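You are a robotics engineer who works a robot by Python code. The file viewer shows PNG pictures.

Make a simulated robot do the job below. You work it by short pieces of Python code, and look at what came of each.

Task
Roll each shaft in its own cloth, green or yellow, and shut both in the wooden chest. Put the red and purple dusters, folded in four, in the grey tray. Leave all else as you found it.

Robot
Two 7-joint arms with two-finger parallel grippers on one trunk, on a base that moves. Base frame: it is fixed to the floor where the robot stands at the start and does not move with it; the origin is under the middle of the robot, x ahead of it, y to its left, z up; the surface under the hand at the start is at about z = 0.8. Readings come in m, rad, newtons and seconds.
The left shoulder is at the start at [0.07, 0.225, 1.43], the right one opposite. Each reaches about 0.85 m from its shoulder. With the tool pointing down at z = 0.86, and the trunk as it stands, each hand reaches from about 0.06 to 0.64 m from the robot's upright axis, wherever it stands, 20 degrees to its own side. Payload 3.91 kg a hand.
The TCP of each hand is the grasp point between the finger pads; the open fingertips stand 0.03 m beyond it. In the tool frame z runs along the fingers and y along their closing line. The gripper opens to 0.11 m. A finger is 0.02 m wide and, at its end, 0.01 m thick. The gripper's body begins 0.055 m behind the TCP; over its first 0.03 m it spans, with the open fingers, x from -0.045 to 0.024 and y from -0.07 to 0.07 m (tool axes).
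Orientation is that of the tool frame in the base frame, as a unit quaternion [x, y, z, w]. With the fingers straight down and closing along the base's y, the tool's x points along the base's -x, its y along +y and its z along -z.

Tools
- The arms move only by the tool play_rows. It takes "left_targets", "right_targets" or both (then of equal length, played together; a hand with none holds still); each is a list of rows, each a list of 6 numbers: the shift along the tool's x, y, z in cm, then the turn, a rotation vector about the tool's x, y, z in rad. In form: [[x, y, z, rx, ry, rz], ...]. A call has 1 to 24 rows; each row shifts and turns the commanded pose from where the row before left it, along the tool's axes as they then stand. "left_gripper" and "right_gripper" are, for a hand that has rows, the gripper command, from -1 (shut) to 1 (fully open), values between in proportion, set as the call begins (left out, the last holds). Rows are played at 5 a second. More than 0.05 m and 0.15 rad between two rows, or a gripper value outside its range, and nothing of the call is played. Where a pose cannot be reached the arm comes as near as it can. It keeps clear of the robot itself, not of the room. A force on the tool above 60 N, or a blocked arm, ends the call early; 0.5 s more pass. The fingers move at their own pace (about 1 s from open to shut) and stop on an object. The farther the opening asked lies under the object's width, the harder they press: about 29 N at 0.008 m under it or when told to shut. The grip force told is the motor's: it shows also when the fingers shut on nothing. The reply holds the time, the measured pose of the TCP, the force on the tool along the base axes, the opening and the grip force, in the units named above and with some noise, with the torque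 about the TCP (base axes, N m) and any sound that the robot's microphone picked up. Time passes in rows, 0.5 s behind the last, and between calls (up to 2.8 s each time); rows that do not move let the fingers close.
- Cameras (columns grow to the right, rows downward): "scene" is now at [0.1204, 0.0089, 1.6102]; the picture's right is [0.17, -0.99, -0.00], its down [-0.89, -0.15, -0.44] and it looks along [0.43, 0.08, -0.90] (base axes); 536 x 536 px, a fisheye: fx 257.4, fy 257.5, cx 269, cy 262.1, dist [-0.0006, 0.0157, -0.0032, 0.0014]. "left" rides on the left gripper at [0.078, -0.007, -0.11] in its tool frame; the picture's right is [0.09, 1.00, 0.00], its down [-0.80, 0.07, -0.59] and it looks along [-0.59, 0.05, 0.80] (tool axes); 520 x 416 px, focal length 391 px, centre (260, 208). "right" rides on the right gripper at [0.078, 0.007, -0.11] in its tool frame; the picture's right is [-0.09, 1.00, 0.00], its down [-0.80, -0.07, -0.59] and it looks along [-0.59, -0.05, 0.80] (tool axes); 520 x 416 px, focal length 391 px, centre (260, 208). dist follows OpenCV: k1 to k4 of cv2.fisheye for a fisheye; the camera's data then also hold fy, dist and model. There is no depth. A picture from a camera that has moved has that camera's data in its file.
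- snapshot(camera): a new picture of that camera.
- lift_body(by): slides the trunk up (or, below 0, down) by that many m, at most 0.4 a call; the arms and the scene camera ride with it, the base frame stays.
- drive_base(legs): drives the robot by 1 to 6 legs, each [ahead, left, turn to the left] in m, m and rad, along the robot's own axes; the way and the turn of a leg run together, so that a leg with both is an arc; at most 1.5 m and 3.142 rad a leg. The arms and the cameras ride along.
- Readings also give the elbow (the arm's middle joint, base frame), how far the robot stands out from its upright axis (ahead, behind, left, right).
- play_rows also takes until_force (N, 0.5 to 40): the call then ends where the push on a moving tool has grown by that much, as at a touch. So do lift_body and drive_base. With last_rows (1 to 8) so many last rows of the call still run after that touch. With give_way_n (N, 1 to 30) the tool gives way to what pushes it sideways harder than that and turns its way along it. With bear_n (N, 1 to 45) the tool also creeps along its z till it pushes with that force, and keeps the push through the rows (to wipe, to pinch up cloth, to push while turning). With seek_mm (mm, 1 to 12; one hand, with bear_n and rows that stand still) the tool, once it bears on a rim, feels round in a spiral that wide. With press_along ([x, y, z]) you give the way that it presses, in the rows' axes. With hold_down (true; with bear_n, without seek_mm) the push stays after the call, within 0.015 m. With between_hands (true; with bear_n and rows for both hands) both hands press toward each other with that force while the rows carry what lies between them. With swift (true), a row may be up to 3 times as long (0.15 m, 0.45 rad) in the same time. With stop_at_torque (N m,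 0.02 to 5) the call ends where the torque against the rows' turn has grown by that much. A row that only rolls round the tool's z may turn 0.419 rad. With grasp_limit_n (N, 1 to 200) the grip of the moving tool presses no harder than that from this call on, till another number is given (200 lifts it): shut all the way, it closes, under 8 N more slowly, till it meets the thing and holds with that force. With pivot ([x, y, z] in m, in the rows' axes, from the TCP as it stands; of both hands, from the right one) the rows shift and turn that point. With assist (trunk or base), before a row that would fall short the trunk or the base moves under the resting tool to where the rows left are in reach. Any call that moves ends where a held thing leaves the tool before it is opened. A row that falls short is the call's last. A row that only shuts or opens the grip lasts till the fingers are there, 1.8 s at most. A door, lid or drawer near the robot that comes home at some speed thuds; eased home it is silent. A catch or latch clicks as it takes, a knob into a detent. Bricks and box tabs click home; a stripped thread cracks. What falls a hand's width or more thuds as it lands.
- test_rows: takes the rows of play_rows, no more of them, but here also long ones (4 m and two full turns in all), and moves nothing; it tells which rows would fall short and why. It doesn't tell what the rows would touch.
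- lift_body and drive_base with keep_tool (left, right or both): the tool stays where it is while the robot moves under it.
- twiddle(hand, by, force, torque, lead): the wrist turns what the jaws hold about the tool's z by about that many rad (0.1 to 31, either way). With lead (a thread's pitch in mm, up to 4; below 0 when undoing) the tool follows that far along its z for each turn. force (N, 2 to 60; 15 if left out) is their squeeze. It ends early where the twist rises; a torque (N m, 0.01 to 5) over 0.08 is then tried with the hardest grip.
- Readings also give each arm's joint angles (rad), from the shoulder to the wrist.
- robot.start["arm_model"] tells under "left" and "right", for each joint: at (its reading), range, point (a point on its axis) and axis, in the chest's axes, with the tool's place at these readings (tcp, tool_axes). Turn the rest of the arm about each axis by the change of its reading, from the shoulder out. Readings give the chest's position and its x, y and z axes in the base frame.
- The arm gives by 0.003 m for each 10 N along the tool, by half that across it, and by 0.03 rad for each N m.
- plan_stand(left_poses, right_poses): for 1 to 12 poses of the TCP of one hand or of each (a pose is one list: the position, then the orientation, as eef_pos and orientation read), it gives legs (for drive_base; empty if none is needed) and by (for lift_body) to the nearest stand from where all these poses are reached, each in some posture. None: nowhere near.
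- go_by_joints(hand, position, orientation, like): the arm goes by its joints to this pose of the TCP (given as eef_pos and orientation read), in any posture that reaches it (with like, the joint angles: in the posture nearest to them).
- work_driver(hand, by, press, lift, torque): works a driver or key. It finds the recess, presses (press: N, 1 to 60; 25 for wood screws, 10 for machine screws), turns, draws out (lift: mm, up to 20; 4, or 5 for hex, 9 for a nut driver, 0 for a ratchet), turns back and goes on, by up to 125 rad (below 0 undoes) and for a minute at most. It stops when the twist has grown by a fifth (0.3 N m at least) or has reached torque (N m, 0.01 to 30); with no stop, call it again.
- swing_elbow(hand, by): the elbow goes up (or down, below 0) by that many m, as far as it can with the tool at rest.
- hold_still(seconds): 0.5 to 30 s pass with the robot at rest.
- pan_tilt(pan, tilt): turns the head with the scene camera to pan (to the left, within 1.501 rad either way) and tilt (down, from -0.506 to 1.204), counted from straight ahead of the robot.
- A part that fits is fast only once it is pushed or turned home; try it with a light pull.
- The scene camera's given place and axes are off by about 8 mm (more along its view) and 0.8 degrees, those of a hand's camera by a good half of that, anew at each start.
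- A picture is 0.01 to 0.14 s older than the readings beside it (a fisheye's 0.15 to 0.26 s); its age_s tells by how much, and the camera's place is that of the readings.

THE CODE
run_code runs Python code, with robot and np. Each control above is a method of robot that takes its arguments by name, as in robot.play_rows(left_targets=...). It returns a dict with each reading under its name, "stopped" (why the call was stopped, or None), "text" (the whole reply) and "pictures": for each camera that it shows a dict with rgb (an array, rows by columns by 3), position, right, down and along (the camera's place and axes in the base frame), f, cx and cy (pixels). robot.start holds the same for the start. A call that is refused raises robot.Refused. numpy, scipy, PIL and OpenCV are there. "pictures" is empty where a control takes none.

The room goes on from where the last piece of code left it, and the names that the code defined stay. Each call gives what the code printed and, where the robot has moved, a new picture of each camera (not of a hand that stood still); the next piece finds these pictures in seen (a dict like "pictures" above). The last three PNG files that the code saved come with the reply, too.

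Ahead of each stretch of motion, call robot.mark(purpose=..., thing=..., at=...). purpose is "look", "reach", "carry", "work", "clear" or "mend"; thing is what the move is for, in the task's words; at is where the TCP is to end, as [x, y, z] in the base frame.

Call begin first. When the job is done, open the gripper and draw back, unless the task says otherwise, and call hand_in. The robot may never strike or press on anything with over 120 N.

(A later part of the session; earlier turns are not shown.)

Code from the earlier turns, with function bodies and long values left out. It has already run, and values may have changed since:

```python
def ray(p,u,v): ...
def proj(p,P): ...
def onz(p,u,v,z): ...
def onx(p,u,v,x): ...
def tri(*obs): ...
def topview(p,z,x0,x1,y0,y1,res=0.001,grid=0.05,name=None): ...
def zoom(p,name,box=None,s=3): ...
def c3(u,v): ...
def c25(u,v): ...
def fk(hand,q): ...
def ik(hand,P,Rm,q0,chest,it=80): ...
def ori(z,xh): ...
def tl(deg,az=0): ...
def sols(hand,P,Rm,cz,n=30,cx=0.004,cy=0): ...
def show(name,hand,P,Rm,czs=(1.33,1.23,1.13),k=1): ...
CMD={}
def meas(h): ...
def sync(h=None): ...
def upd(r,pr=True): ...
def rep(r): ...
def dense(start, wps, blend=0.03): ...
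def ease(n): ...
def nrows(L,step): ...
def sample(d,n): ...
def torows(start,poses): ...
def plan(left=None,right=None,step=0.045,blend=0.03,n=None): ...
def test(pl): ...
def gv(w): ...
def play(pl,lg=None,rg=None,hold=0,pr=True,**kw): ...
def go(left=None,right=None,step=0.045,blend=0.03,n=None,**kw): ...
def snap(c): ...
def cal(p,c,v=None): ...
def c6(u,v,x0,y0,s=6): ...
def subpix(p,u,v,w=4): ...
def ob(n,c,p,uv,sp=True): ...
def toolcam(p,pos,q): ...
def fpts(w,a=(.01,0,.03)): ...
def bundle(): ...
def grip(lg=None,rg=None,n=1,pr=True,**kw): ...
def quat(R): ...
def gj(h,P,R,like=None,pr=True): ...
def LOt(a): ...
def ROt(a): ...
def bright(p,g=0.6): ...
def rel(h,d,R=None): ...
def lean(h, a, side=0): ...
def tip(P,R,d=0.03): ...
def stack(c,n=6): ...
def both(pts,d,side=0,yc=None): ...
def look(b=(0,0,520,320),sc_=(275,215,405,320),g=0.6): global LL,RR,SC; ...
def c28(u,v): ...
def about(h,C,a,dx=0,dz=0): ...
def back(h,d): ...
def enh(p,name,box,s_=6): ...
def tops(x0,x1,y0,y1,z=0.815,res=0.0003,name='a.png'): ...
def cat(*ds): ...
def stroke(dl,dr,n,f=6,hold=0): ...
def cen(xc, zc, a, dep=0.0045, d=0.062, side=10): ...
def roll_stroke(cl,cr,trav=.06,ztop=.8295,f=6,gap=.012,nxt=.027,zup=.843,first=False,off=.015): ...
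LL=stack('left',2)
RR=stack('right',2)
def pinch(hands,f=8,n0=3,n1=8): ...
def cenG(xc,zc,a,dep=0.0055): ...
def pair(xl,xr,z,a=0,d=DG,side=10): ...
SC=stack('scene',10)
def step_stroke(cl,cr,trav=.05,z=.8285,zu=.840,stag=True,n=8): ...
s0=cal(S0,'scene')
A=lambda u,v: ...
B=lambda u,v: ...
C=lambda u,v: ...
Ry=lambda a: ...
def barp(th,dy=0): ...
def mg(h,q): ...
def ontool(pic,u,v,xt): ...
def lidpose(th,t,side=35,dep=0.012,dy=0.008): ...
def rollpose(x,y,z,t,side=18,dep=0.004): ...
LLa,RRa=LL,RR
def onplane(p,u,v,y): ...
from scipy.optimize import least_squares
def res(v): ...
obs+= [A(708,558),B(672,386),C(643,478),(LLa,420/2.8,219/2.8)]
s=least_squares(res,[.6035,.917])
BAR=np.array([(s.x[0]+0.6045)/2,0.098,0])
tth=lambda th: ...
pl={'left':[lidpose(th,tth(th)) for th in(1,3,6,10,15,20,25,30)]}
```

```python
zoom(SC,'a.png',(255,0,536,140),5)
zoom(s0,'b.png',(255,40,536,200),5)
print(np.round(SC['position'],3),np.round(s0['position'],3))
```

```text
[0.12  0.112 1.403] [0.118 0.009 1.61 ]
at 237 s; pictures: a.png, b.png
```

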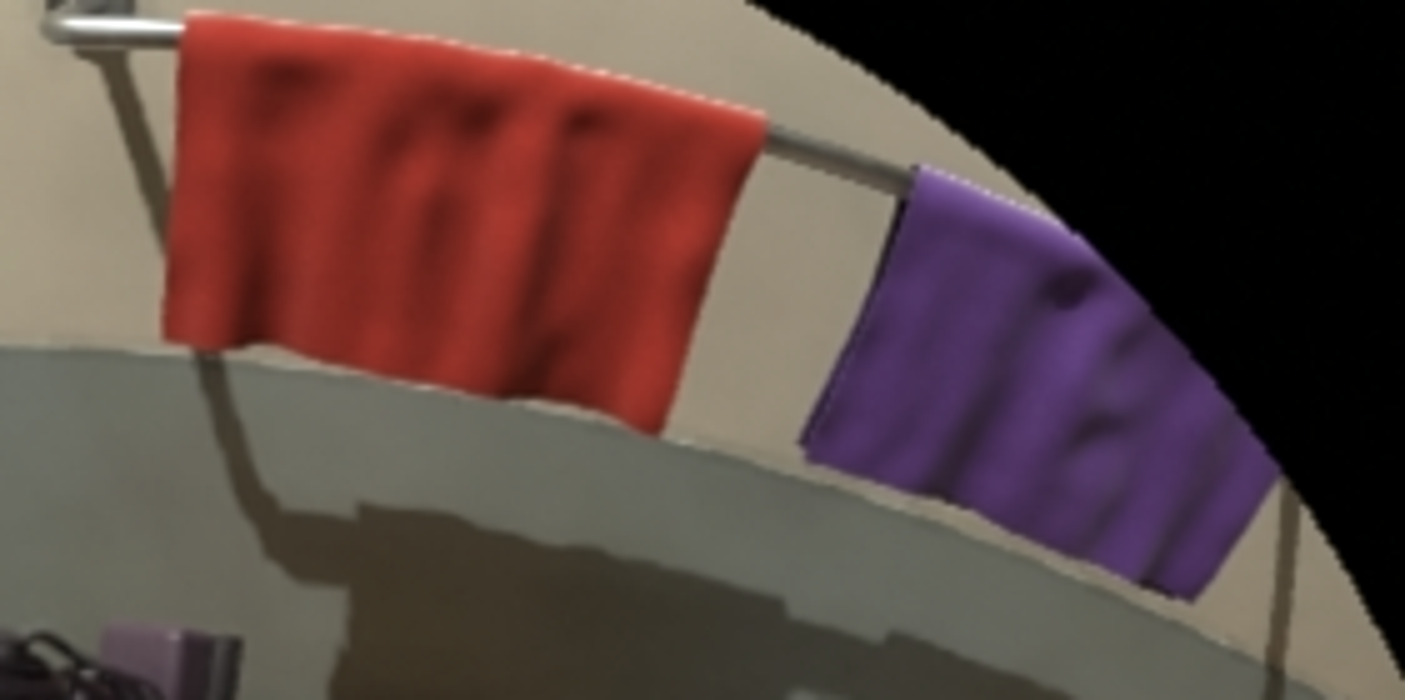

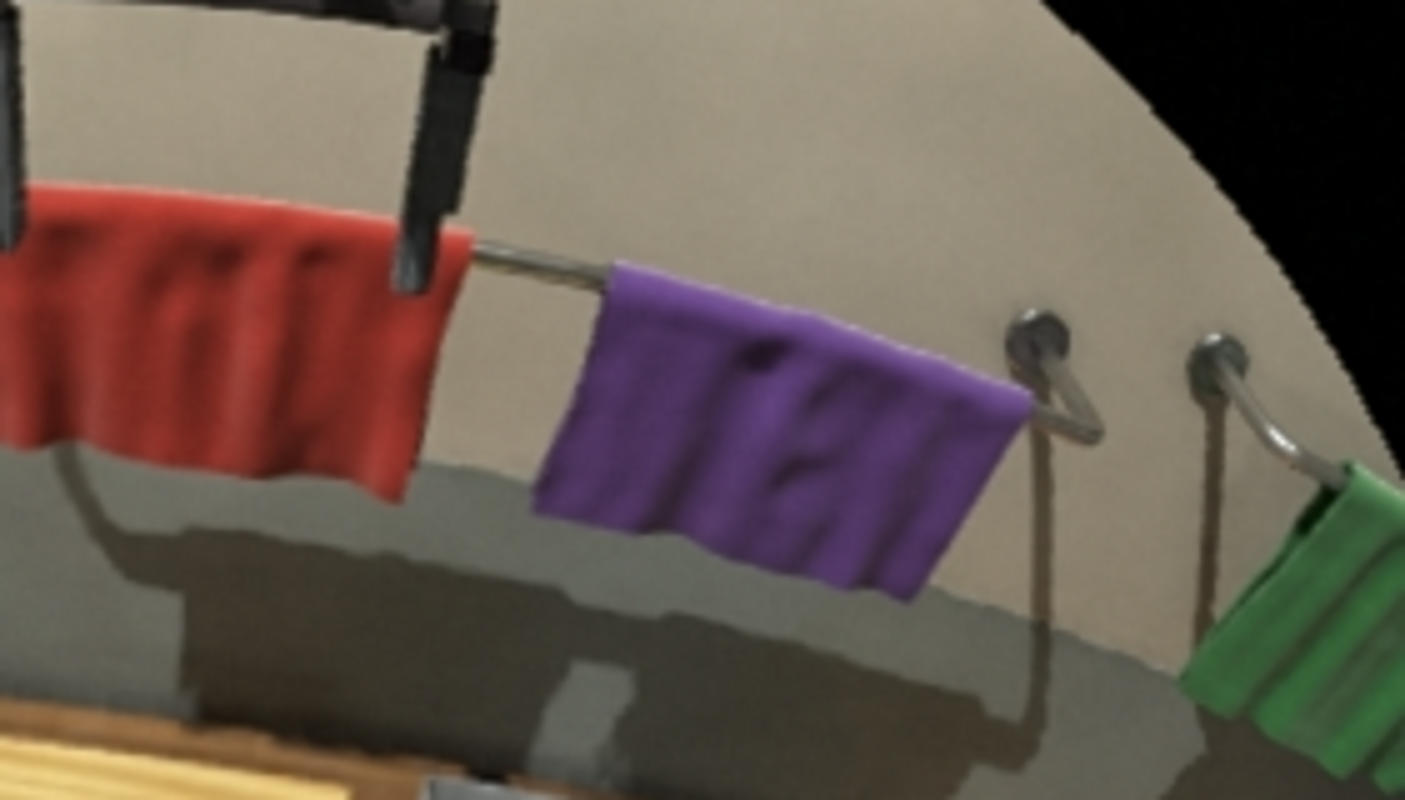

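```python
E=lambda u,v:(SC,255+u/5-.5,v/5-.5);F_=lambda u,v:(s0,255+u/5-.5,40+v/5-.5)
print('red BR',tri(E(658,437),F_(399,505),(LLa,1364/2.8,523/2.8),(LL,1393/2.8,778/2.8)))
print('red TR',tri(E(766,118),F_(473,235)))
print('rail at red R',tri(E(764,136),F_(473,253)),'rail at purple L',tri(E(912,182),F_(608,279)))
print('pur TL',tri(E(920,165),F_(616,262)))
print('pur BL',tri(E(806,460),F_(535,512)),tri(E(806,460),F_(535,512),(LLa,1258/2.8,594/2.8)))
print('pur BR',tri(E(1192,602),F_(910,602)))
for nm,uv in(('redBL',(165,341)),('redTL',(188,14))):
    print(nm,onx(*E(*uv),0.79),onx(*E(*uv),0.80))
SCc=SC
```

```text
red BR (array([ 0.7644, -0.0641,  1.1499]), [0.0027, 0.0028, 0.0027, 0.0017])
red TR (array([ 0.7954, -0.0801,  1.3192]), [0.0002, 0.0002])
rail at red R (array([ 0.7916, -0.0809,  1.3104]), [0.0005, 0.0005]) rail at purple L (array([ 0.7905, -0.1548,  1.3123]), [0.0002, 0.0002])
pur TL (array([ 0.7957, -0.1578,  1.3214]), [0.0001, 0.0001])
pur BL (array([ 0.7854, -0.1509,  1.1489]), [0.001, 0.001]) (array([ 0.7707, -0.146 ,  1.1574]), [0.0029, 0.0026, 0.0014])
pur BR (array([ 0.7866, -0.4106,  1.154 ]), [0.001, 0.001])
redBL [0.79   0.1867 1.1445] [0.8    0.1879 1.1407]
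redTL [0.79   0.1814 1.3207] [0.8    0.1824 1.3194]
at 237 s; pictures: none, as the robot has not moved
```

```python
tth=lambda th:(62-(62-43)*th/78) if th<=30 else (62-19*30/78)+(46-(62-19*30/78))*(th-30)/46
ths=[34,40,46,52,58,64,69,73,75,76]
T=rollpose(0.652,0.092,0.915,8,dep=0.0065)
pr_=plan(right=[rollpose(0.54,0.03,0.925,8,dep=0.0065),T],n=12)['right']
pl={'left':[lidpose(th,tth(th)) for th in ths]+[lidpose(76,46)]*4,'right':[CMD['right']]*2+pr_}
r=test(pl)
if 'every row' in r['text']:
    robot.mark(purpose='carry',thing='steel shaft in green cloth',at=[float(v) for v in T[0]])
    r=play(pl)
    look(sc_=(190,90,430,260))
```

```text
test: every row is in reach
t 240.3 stopped None chest [0.0074, 0.1018, 1.2227]
  left [0.7629 0.1128 1.0538] z [ 0.58  -0.575 -0.577] x [ 0.42  0.82 -0.4 ] F [-4.3, -2.4, 1.2] w 0.0098 g 16.3 err mm [-0.4 -0.1  1.2] q [ 1.52  0.36 -1.52  1.   -0.62  0.09  0.38]
  right [0.6493 0.0855 0.9377] z [ 0.13   0.311 -0.941] x [ 0.04 -0.95 -0.31] F [-0.4, -1.2, -6.8] w 0.0291 g 29.0 err mm [0.4 0.8 0.6] q [ 1.68  0.17 -1.95  0.97 -0.98  0.38  0.91]
  >> left joints allow a turn about the tool's z of: [4.189, -4.189] | right joints allow a turn about the tool's z of: [2.618, -4.363]
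at 240 s; pictures: scene, right, left, a.png, b.png, c.png
```

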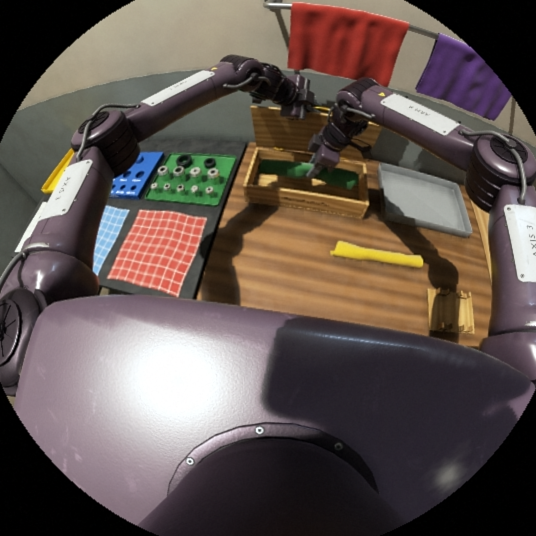

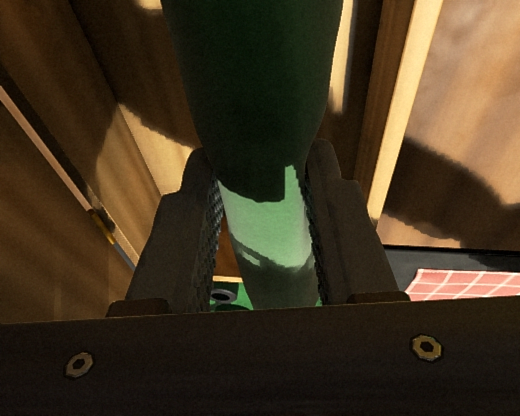

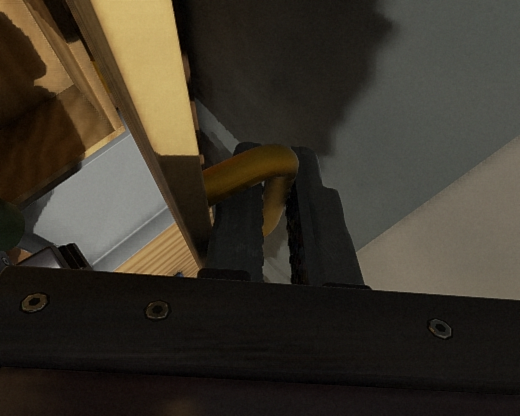

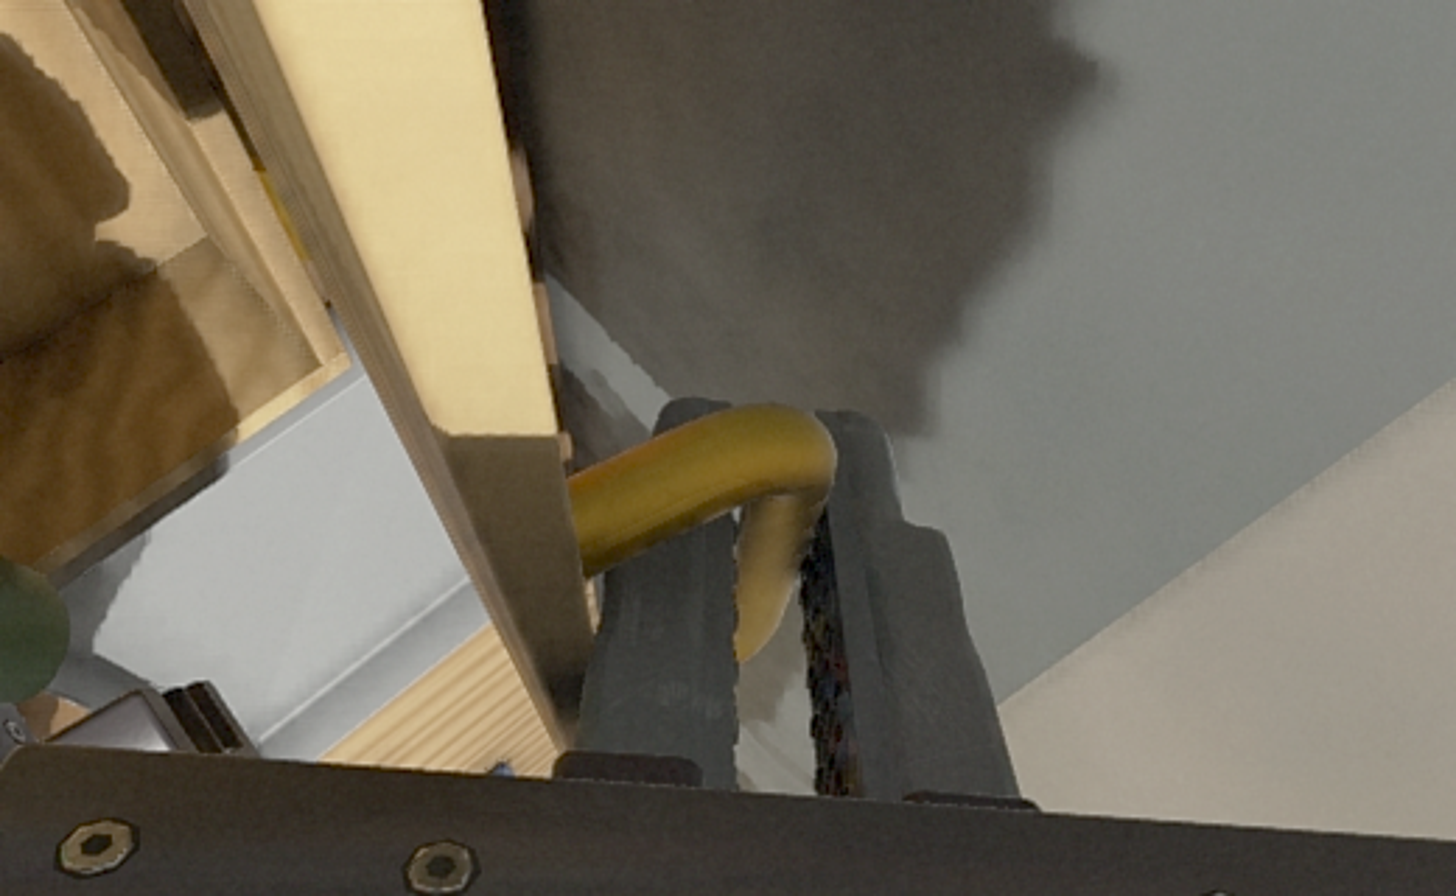

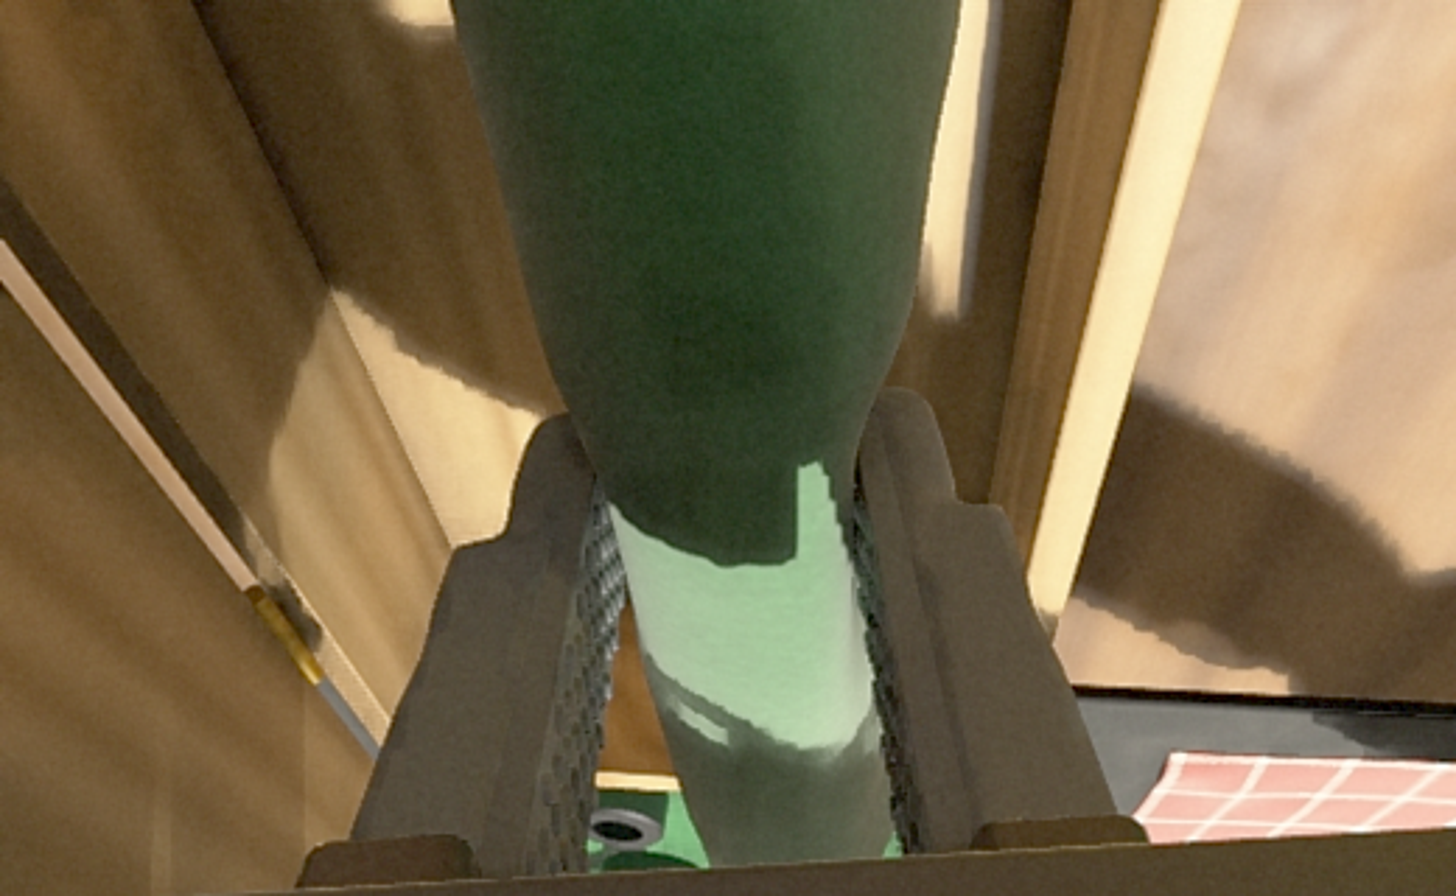

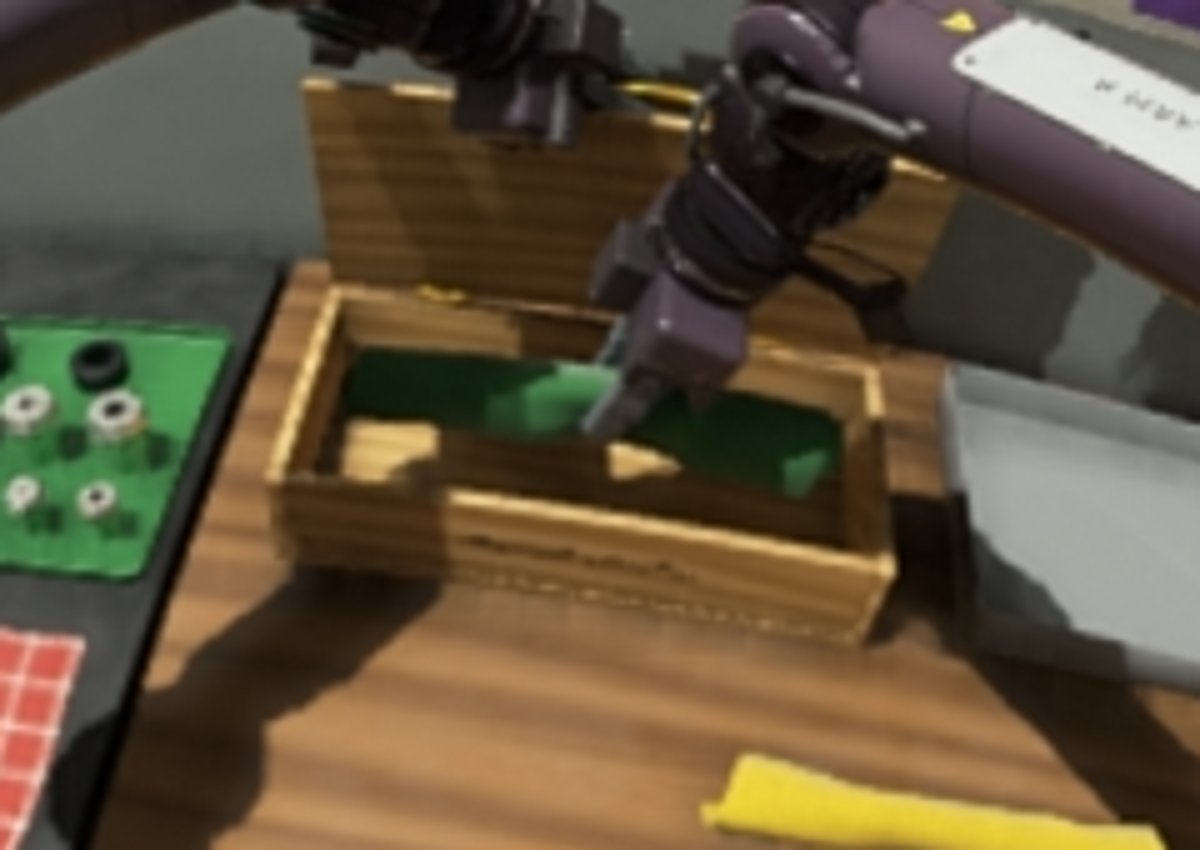

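```python
R2=lambda u,v:(RR,u/2.8,v/2.8)
print('front outer top',onx(*R2(1240,0),0.5935),onx(*R2(1075,575),0.5935))
for z in(0.872,0.875):
    print(z,'inner top',onz(*R2(1160,0),z),onz(*R2(1030,585),z),'back inner top',onz(*R2(0,178),z),onz(*R2(245,520),z))
for z in(0.806,0.809,0.812):
    print(z,'front floor',onz(*R2(1073,0),z),onz(*R2(990,500),z),'back floor',onz(*R2(195,0),z),onz(*R2(450,545),z))
S2=lambda u,v:(SC,190+u/5-.5,90+v/5-.5)
print('roll ends',onz(*S2(350,385),0.915),onz(*S2(838,450),0.915))
print('rim',onz(*S2(272,478),0.874),onz(*S2(893,568),0.874))
```

```text
front outer top [0.5935 0.0543 0.8693] [0.5935 0.1662 0.8732]
0.872 inner top [0.6033 0.0527 0.872 ] [0.6014 0.172  0.872 ] back inner top [0.7691 0.0754 0.872 ] [0.7683 0.1596 0.872 ]
0.875 inner top [0.604  0.0512 0.875 ] [0.6021 0.1678 0.875 ] back inner top [0.766  0.0734 0.875 ] [0.7653 0.1556 0.875 ]
0.806 front floor [0.6028 0.0863 0.806 ] [0.6016 0.2245 0.806 ] back floor [0.7674 0.0819 0.806 ] [0.768  0.2553 0.806 ]
0.809 front floor [0.6033 0.0847 0.809 ] [0.6021 0.2209 0.809 ] back floor [0.7654 0.0805 0.809 ] [0.766  0.2512 0.809 ]
0.812 front floor [0.6038 0.0832 0.812 ] [0.6026 0.2173 0.812 ] back floor [0.7634 0.079  0.812 ] [0.764  0.2472 0.812 ]
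roll ends [0.633 0.235 0.915] [ 0.6397 -0.0333  0.915 ]
rim [0.5944 0.273  0.874 ] [ 0.598  -0.0754  0.874 ]
at 240 s; pictures: none, as the robot has not moved
```

```python
T=rollpose(0.648,0.090,0.818,8,dep=0.0065)
robot.mark(purpose='carry',thing='steel shaft in green cloth',at=[float(v) for v in rollpose(0.648,0.090,0.823,8,dep=0.0065)[0]])
pl=plan(right=[rollpose(0.657,0.091,0.85,8,dep=0.0065),rollpose(0.652,0.09,0.832,8,dep=0.0065)],blend=0.008,n=6)
r=test(pl)
if 'every row' in r['text']:
    r=play(pl)
    if not r['stopped']:
        r=go(right=[rollpose(0.648,0.09,0.824,8,dep=0.0065),T],blend=0.002,n=5,until_force=5)
    p,R=meas('right');print('axis',p+0.0235*R[:,2])
look(sc_=None)
```

```text
test: every row is in reach
t 242.4 stopped None chest [0.0074, 0.1019, 1.2227]
  left [0.7629 0.1127 1.0538] z [ 0.58  -0.575 -0.577] x [ 0.42  0.82 -0.4 ] F [-4.0, -2.9, 1.2] w 0.0098 g 16.4 err mm [-0.4 -0.2  1.2] q [ 1.52  0.36 -1.52  1.   -0.62  0.08  0.38]
  right [0.6495 0.0841 0.8545] z [ 0.132  0.312 -0.941] x [ 0.04 -0.95 -0.31] F [-0.7, -1.5, -5.2] w 0.0291 g 29.0 err mm [0.6 1.4 0.4] q [ 1.52  0.11 -1.98  0.84 -0.87  0.35  0.86]
  >> right joints allow a turn about the tool's z of: [3.84, -4.363]
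t 243.9 stopped stopped in row 5 (right hand): the force on the tool changed by as much as was asked; the commanded pose now lies on the row's line, as far along as the tool got chest [0.0074, 0.1019, 1.2226]
  left [0.7631 0.1127 1.0539] z [ 0.577 -0.575 -0.58 ] x [ 0.42  0.82 -0.4 ] F [-3.2, -2.1, -0.1] w 0.0098 g 16.4 err mm [-0.2 -0.2  1.3] q [ 1.53  0.36 -1.52  0.99 -0.63  0.09  0.38]
  right [0.6454 0.0847 0.8475] z [ 0.133  0.313 -0.94 ] x [ 0.04 -0.95 -0.31] F [-0.4, -0.7, -2.8] w 0.0291 g 29.0 err mm [0.5 2.  7.4] q [ 1.5   0.12 -1.98  0.86 -0.86  0.33  0.86]
  >> right joints allow a turn about the tool's z of: [3.84, -4.363] | stopped in row 5 (right hand): the force on the tool changed by as much as was asked; the commanded pose now lies on the row's line, as far along as the tool got
axis [0.6485 0.0921 0.8254]
at 244 s; pictures: scene, right, a.png, b.png
```

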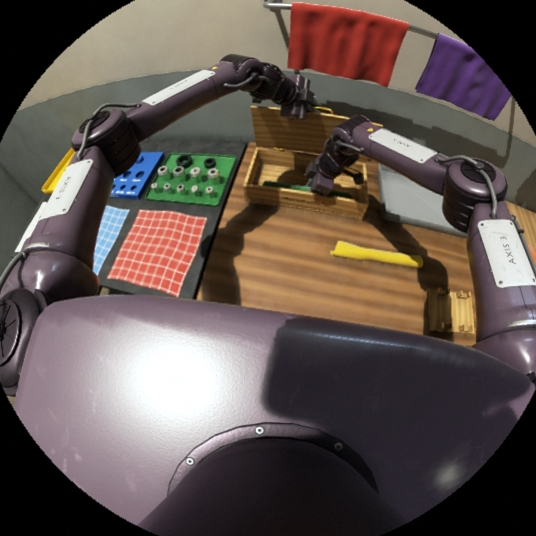

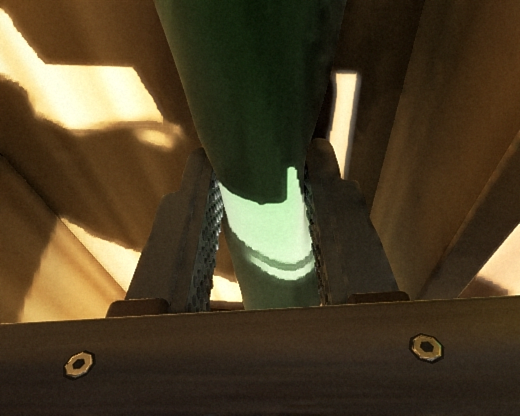

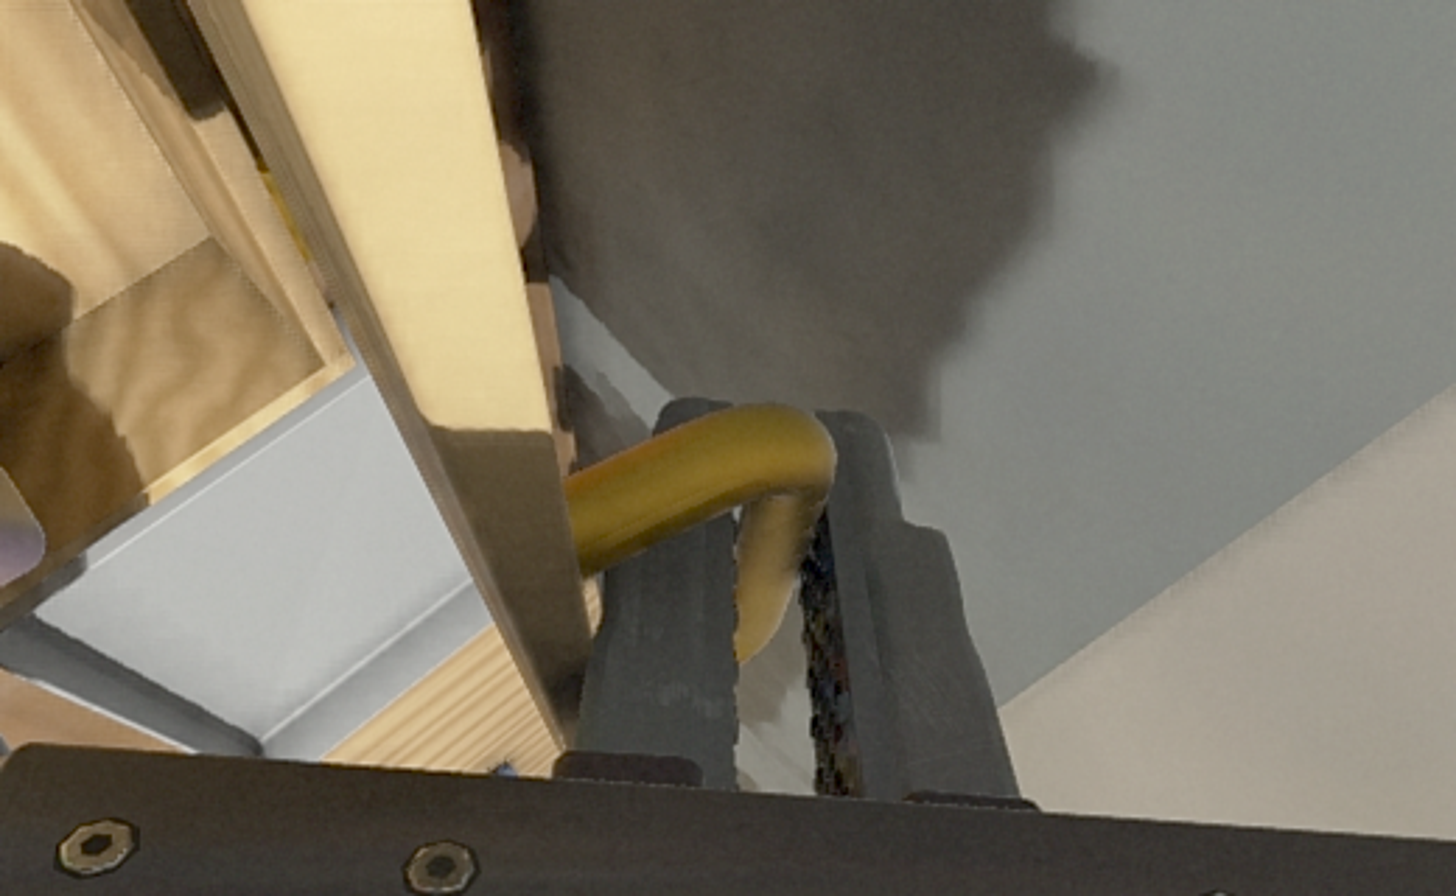

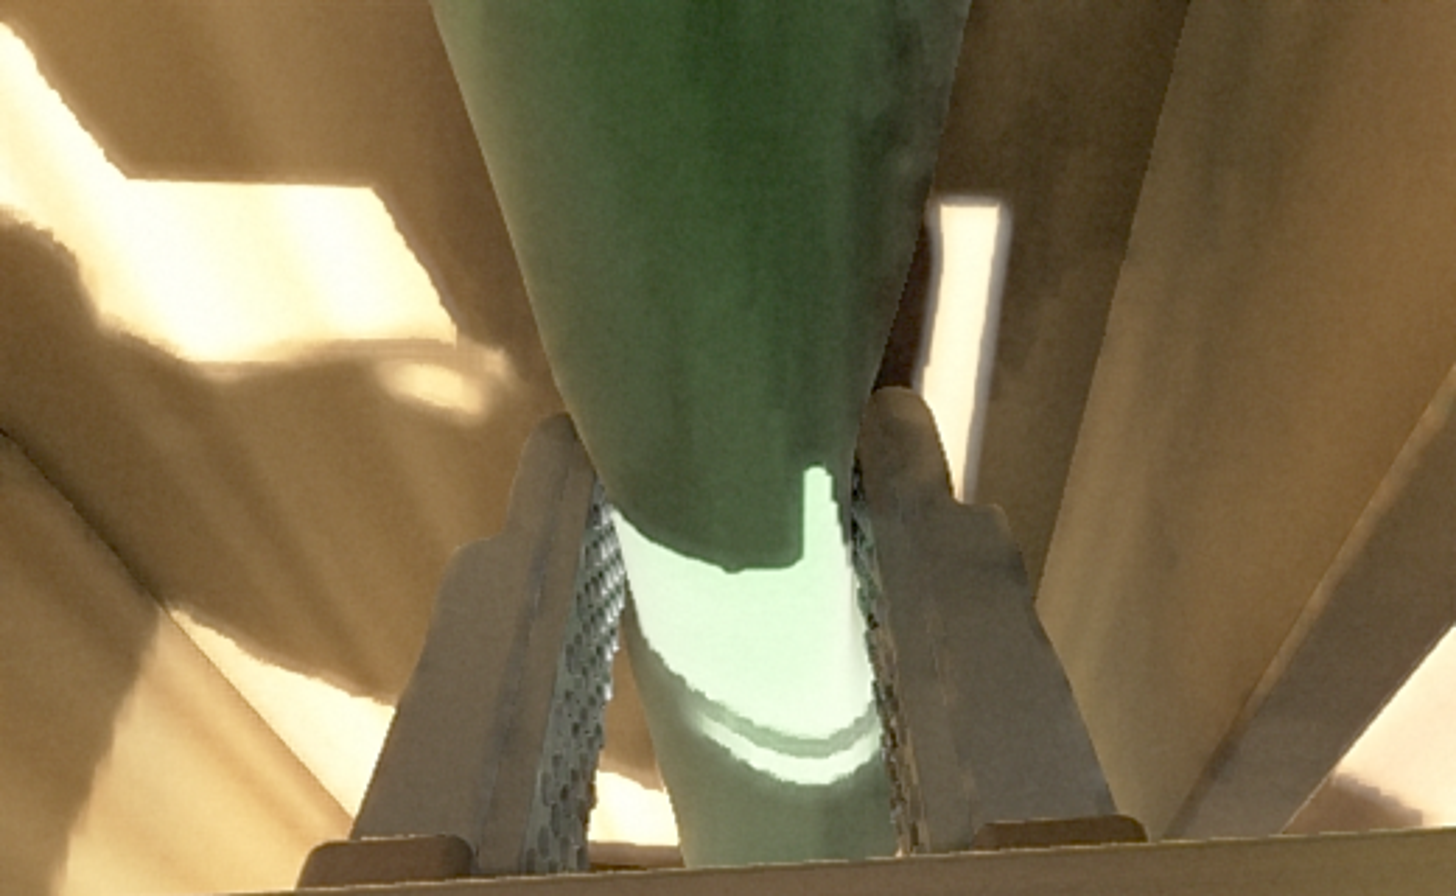

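```python
p0,R0_=CMD['right'];R0_=lean('right',-8,18)
robot.mark(purpose='clear',thing='steel shaft in green cloth',at=[float(v) for v in p0-0.09*R0_[:,2]])
pl={'right':[(p0+[0,0,-0.001],R0_)]*4+[(p0-d*R0_[:,2],R0_) for d in(0.005,0.012,0.022,0.04,0.065,0.09)]}
r=play(pl,rg=0.039,grasp_limit_n=200)
look(sc_=(190,90,430,260))
```

```text
t 247.0 stopped None chest [0.0071, 0.1019, 1.2227]
  left [0.7628 0.1127 1.0538] z [ 0.576 -0.576 -0.58 ] x [ 0.42  0.82 -0.39] F [-3.2, -1.1, -2.0] w 0.0098 g 15.9 err mm [-0.5 -0.2  1.2] q [ 1.53  0.36 -1.52  1.   -0.63  0.09  0.38]
  right [0.6333 0.0565 0.9318] z [ 0.133  0.305 -0.943] x [ 0.04 -0.95 -0.3 ] F [-0.8, -1.3, 0.8] w 0.039 g 0.0 err mm [-0.2 -0.4 -0.5] q [ 1.66  0.3  -1.89  1.11 -1.    0.3   0.89]
  >> right joints allow a turn about the tool's z of: [2.443, -4.363]
at 247 s; pictures: scene, right, a.png, b.png, c.png
```

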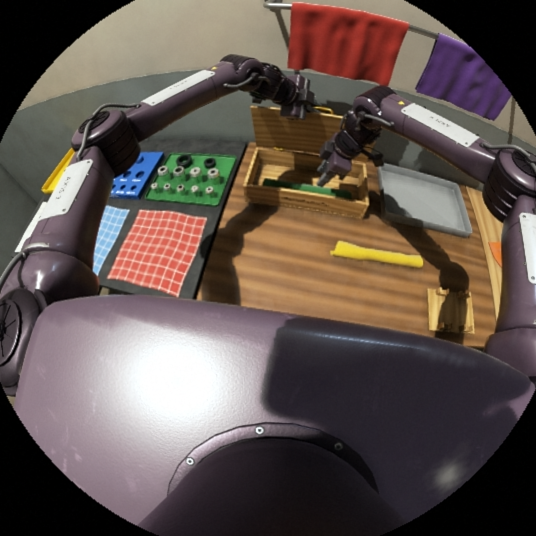

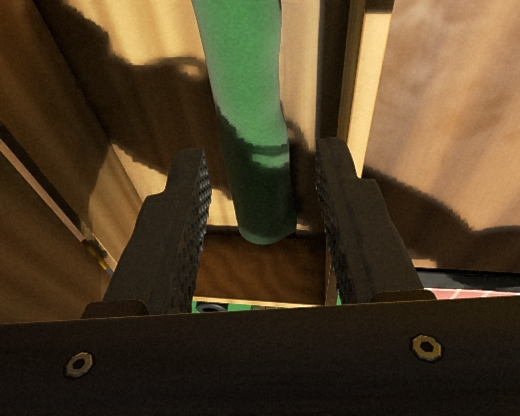

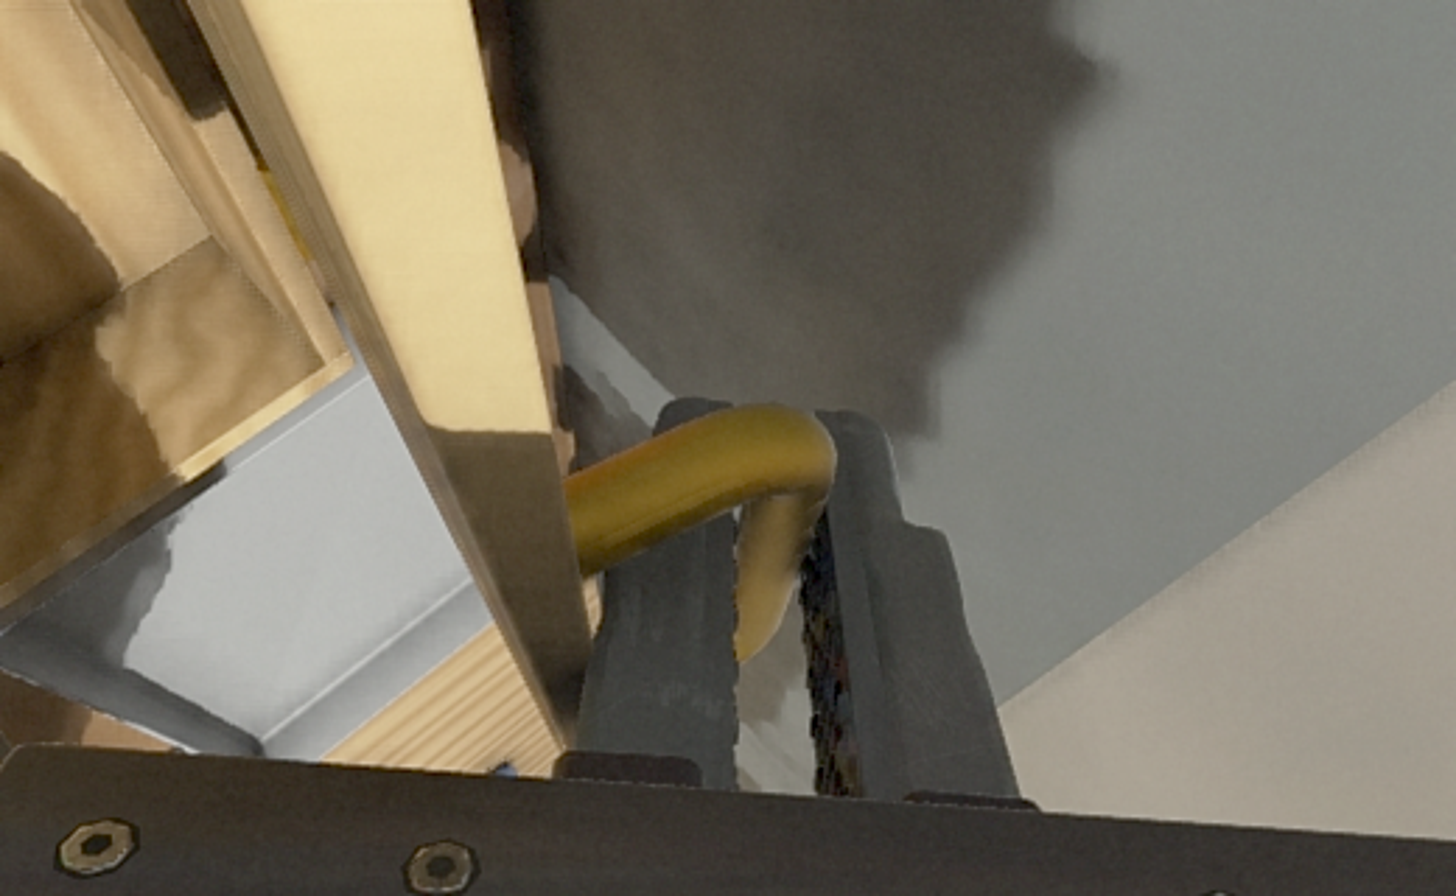

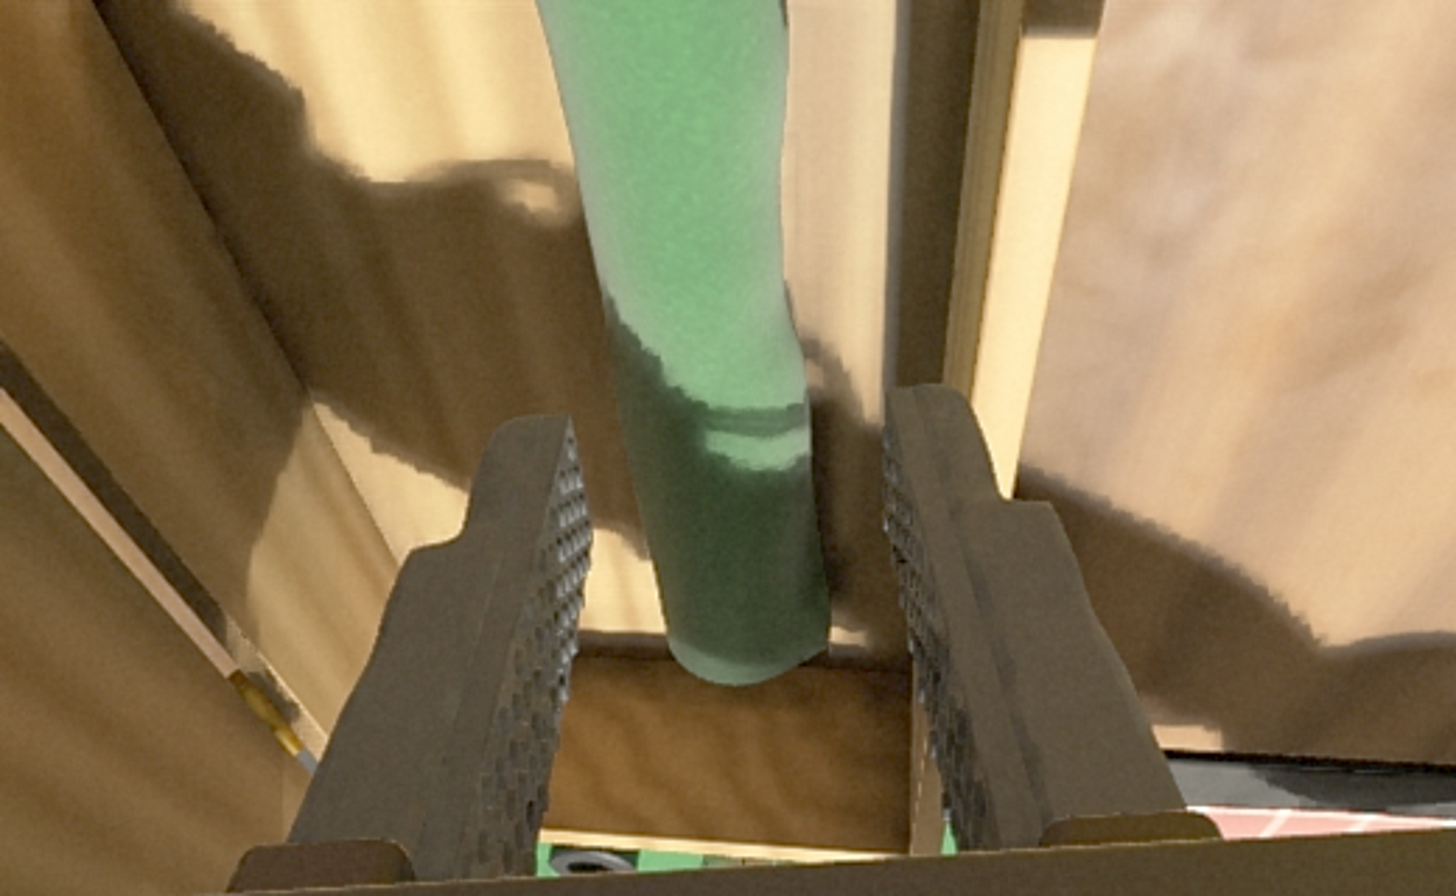

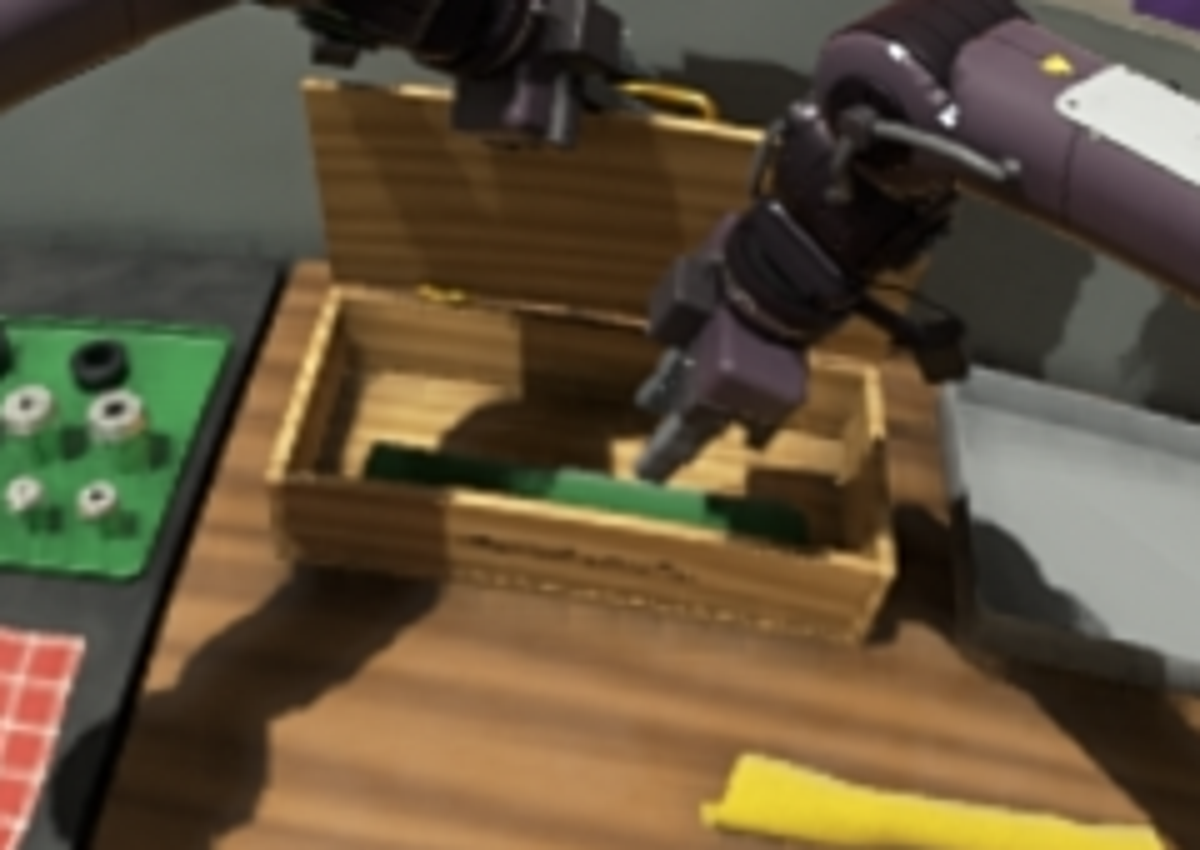

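```python
R2=lambda u,v:(RR,u/2.8,v/2.8)
print([onz(*R2(u,v),0.824).round(3) for u,v in((540,0),(600,280),(668,640),(788,0),(780,200),(828,640))])
G=rollpose(0.4735,-0.129,0.816,8,dep=0.0055)
robot.mark(purpose='reach',thing='brass shaft in yellow cloth',at=[float(v) for v in G[0]])
pl=plan(right=[(np.array([0.555,-0.02,0.945]),G[1]),(G[0]-0.06*G[1][:,2],G[1]),(G[0]-0.008*G[1][:,2],G[1])],blend=0.03,step=0.04)
pl['right']+=[(G[0]-0.002*G[1][:,2],G[1]),G]
r=test(pl)
if 'every row' in r['text']:
    r=play(pl,rg=0.05)
    if not r['stopped']: r=grip(rg=0.0)
    RR=stack('right',2);zoom(bright(RR,.7),'b.png',(0,0,520,320),2.8)
```

```text
[array([0.676, 0.042, 0.824]), array([0.676, 0.099, 0.824]), array([0.679, 0.236, 0.824]), array([0.635, 0.043, 0.824]), array([0.638, 0.08 , 0.824]), array([0.63 , 0.232, 0.824])]
test: every row is in reach
t 250.8 stopped None chest [0.0061, 0.1011, 1.222]
  left [0.7626 0.1127 1.0538] z [ 0.575 -0.577 -0.58 ] x [ 0.42  0.82 -0.4 ] F [-3.2, 1.3, -2.2] w 0.0098 g 16.4 err mm [-0.7 -0.2  1.2] q [ 1.53  0.36 -1.52  0.99 -0.63  0.1   0.37]
  right [ 0.4704 -0.1374  0.8389] z [ 0.131  0.305 -0.943] x [ 0.04 -0.95 -0.3 ] F [-0.1, 0.0, 0.6] w 0.05 g 0.1 err mm [ 0.1 -0.8 -0.2] q [ 1.57  1.08 -2.02  1.81 -0.83  0.04  0.68]
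  >> right joints allow a turn about the tool's z of: [2.443, -3.84]
t 252.2 stopped None chest [0.0062, 0.1012, 1.222]
  left [0.7626 0.1127 1.0538] z [ 0.575 -0.577 -0.58 ] x [ 0.42  0.82 -0.4 ] F [-3.2, 1.3, -2.4] w 0.0098 g 16.2 err mm [-0.7 -0.2  1.2] q [ 1.53  0.36 -1.52  0.99 -0.63  0.09  0.37]
  right [ 0.4701 -0.1373  0.8392] z [ 0.134  0.31  -0.941] x [ 0.05 -0.95 -0.31] F [-1.6, 0.2, 0.8] w 0.0259 g 28.9 err mm [-0.2 -0.7  0.1] q [ 1.57  1.08 -2.02  1.82 -0.82  0.04  0.68]
  >> right joints allow a turn about the tool's z of: [2.443, -3.84]
at 252 s; pictures: scene, right, b.png
```

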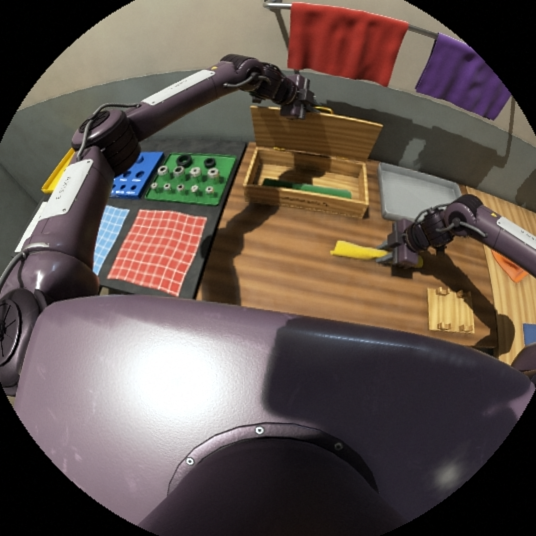

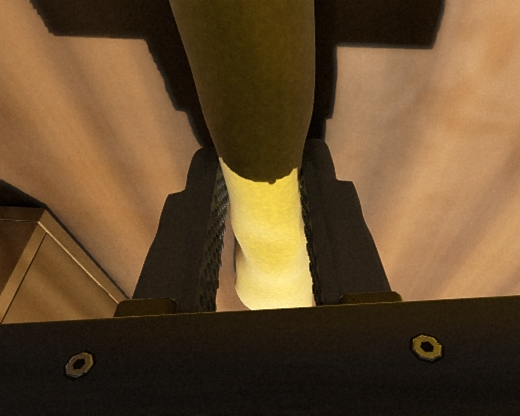

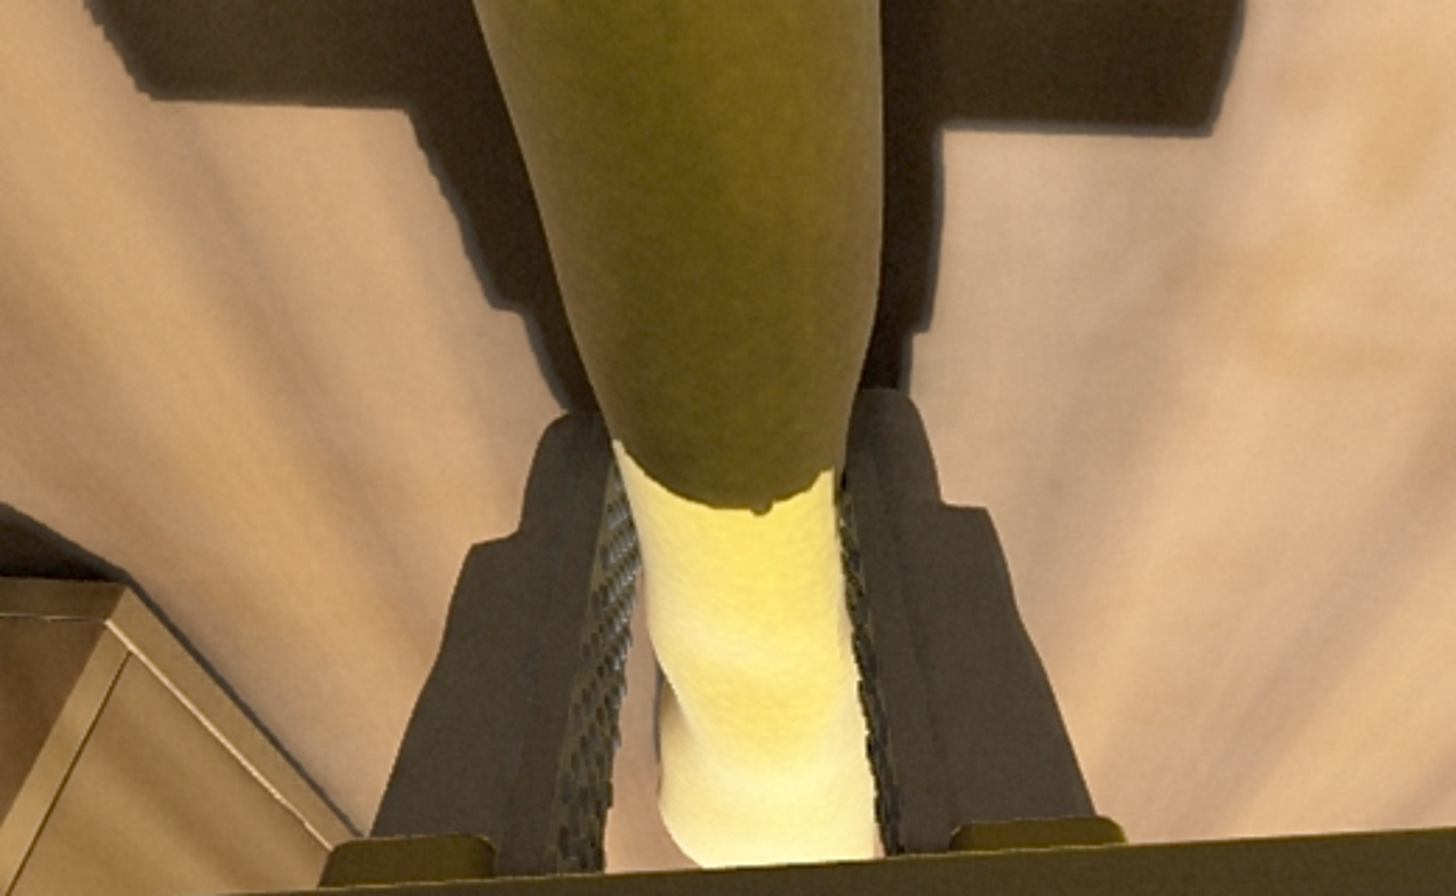

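```python
p,Rm=meas('left');print('body corner',ontool(LL,8/2.8,752/2.8,0.024).round(3))
Y=lambda x,y,z,t:rollpose(x,y,z,t,dep=0.0055)
pl=plan(right=[Y(0.476,-0.125,0.87,8),Y(0.54,-0.02,0.925,11),Y(0.64,0.085,0.922,15),Y(0.686,0.092,0.90,16)],blend=0.025,step=0.035)
pl2=dict(right=pl['right']+[Y(0.70,0.092,0.86,16),Y(0.711,0.092,0.834,16),Y(0.707,0.092,0.822,16)])
r=test(pl2)
if 'every row' in r['text']:
    robot.mark(purpose='carry',thing='brass shaft in yellow cloth',at=[float(v) for v in Y(0.707,0.092,0.824,16)[0]])
    r=play(pl)
    look(sc_=(190,90,430,260))
```

```text
body corner [ 0.024 -0.054 -0.058]
test: every row is in reach
t 255.6 stopped None chest [0.0078, 0.1018, 1.223]
  left [0.7628 0.1127 1.0539] z [ 0.576 -0.574 -0.582] x [ 0.42  0.82 -0.39] F [-3.8, -1.2, -1.5] w 0.0098 g 16.4 err mm [-0.5 -0.2  1.3] q [ 1.53  0.36 -1.52  1.   -0.63  0.09  0.38]
  right [0.6791 0.085  0.9217] z [ 0.264  0.311 -0.913] x [ 0.09 -0.95 -0.3 ] F [-0.8, -0.7, -4.4] w 0.0259 g 28.5 err mm [-0.5  0.6 -0.7] q [ 1.62  0.17 -1.92  0.94 -0.88  0.24  0.85]
  >> right joints allow a turn about the tool's z of: [3.84, -4.363]
at 256 s; pictures: scene, right, a.png, b.png, c.png
```

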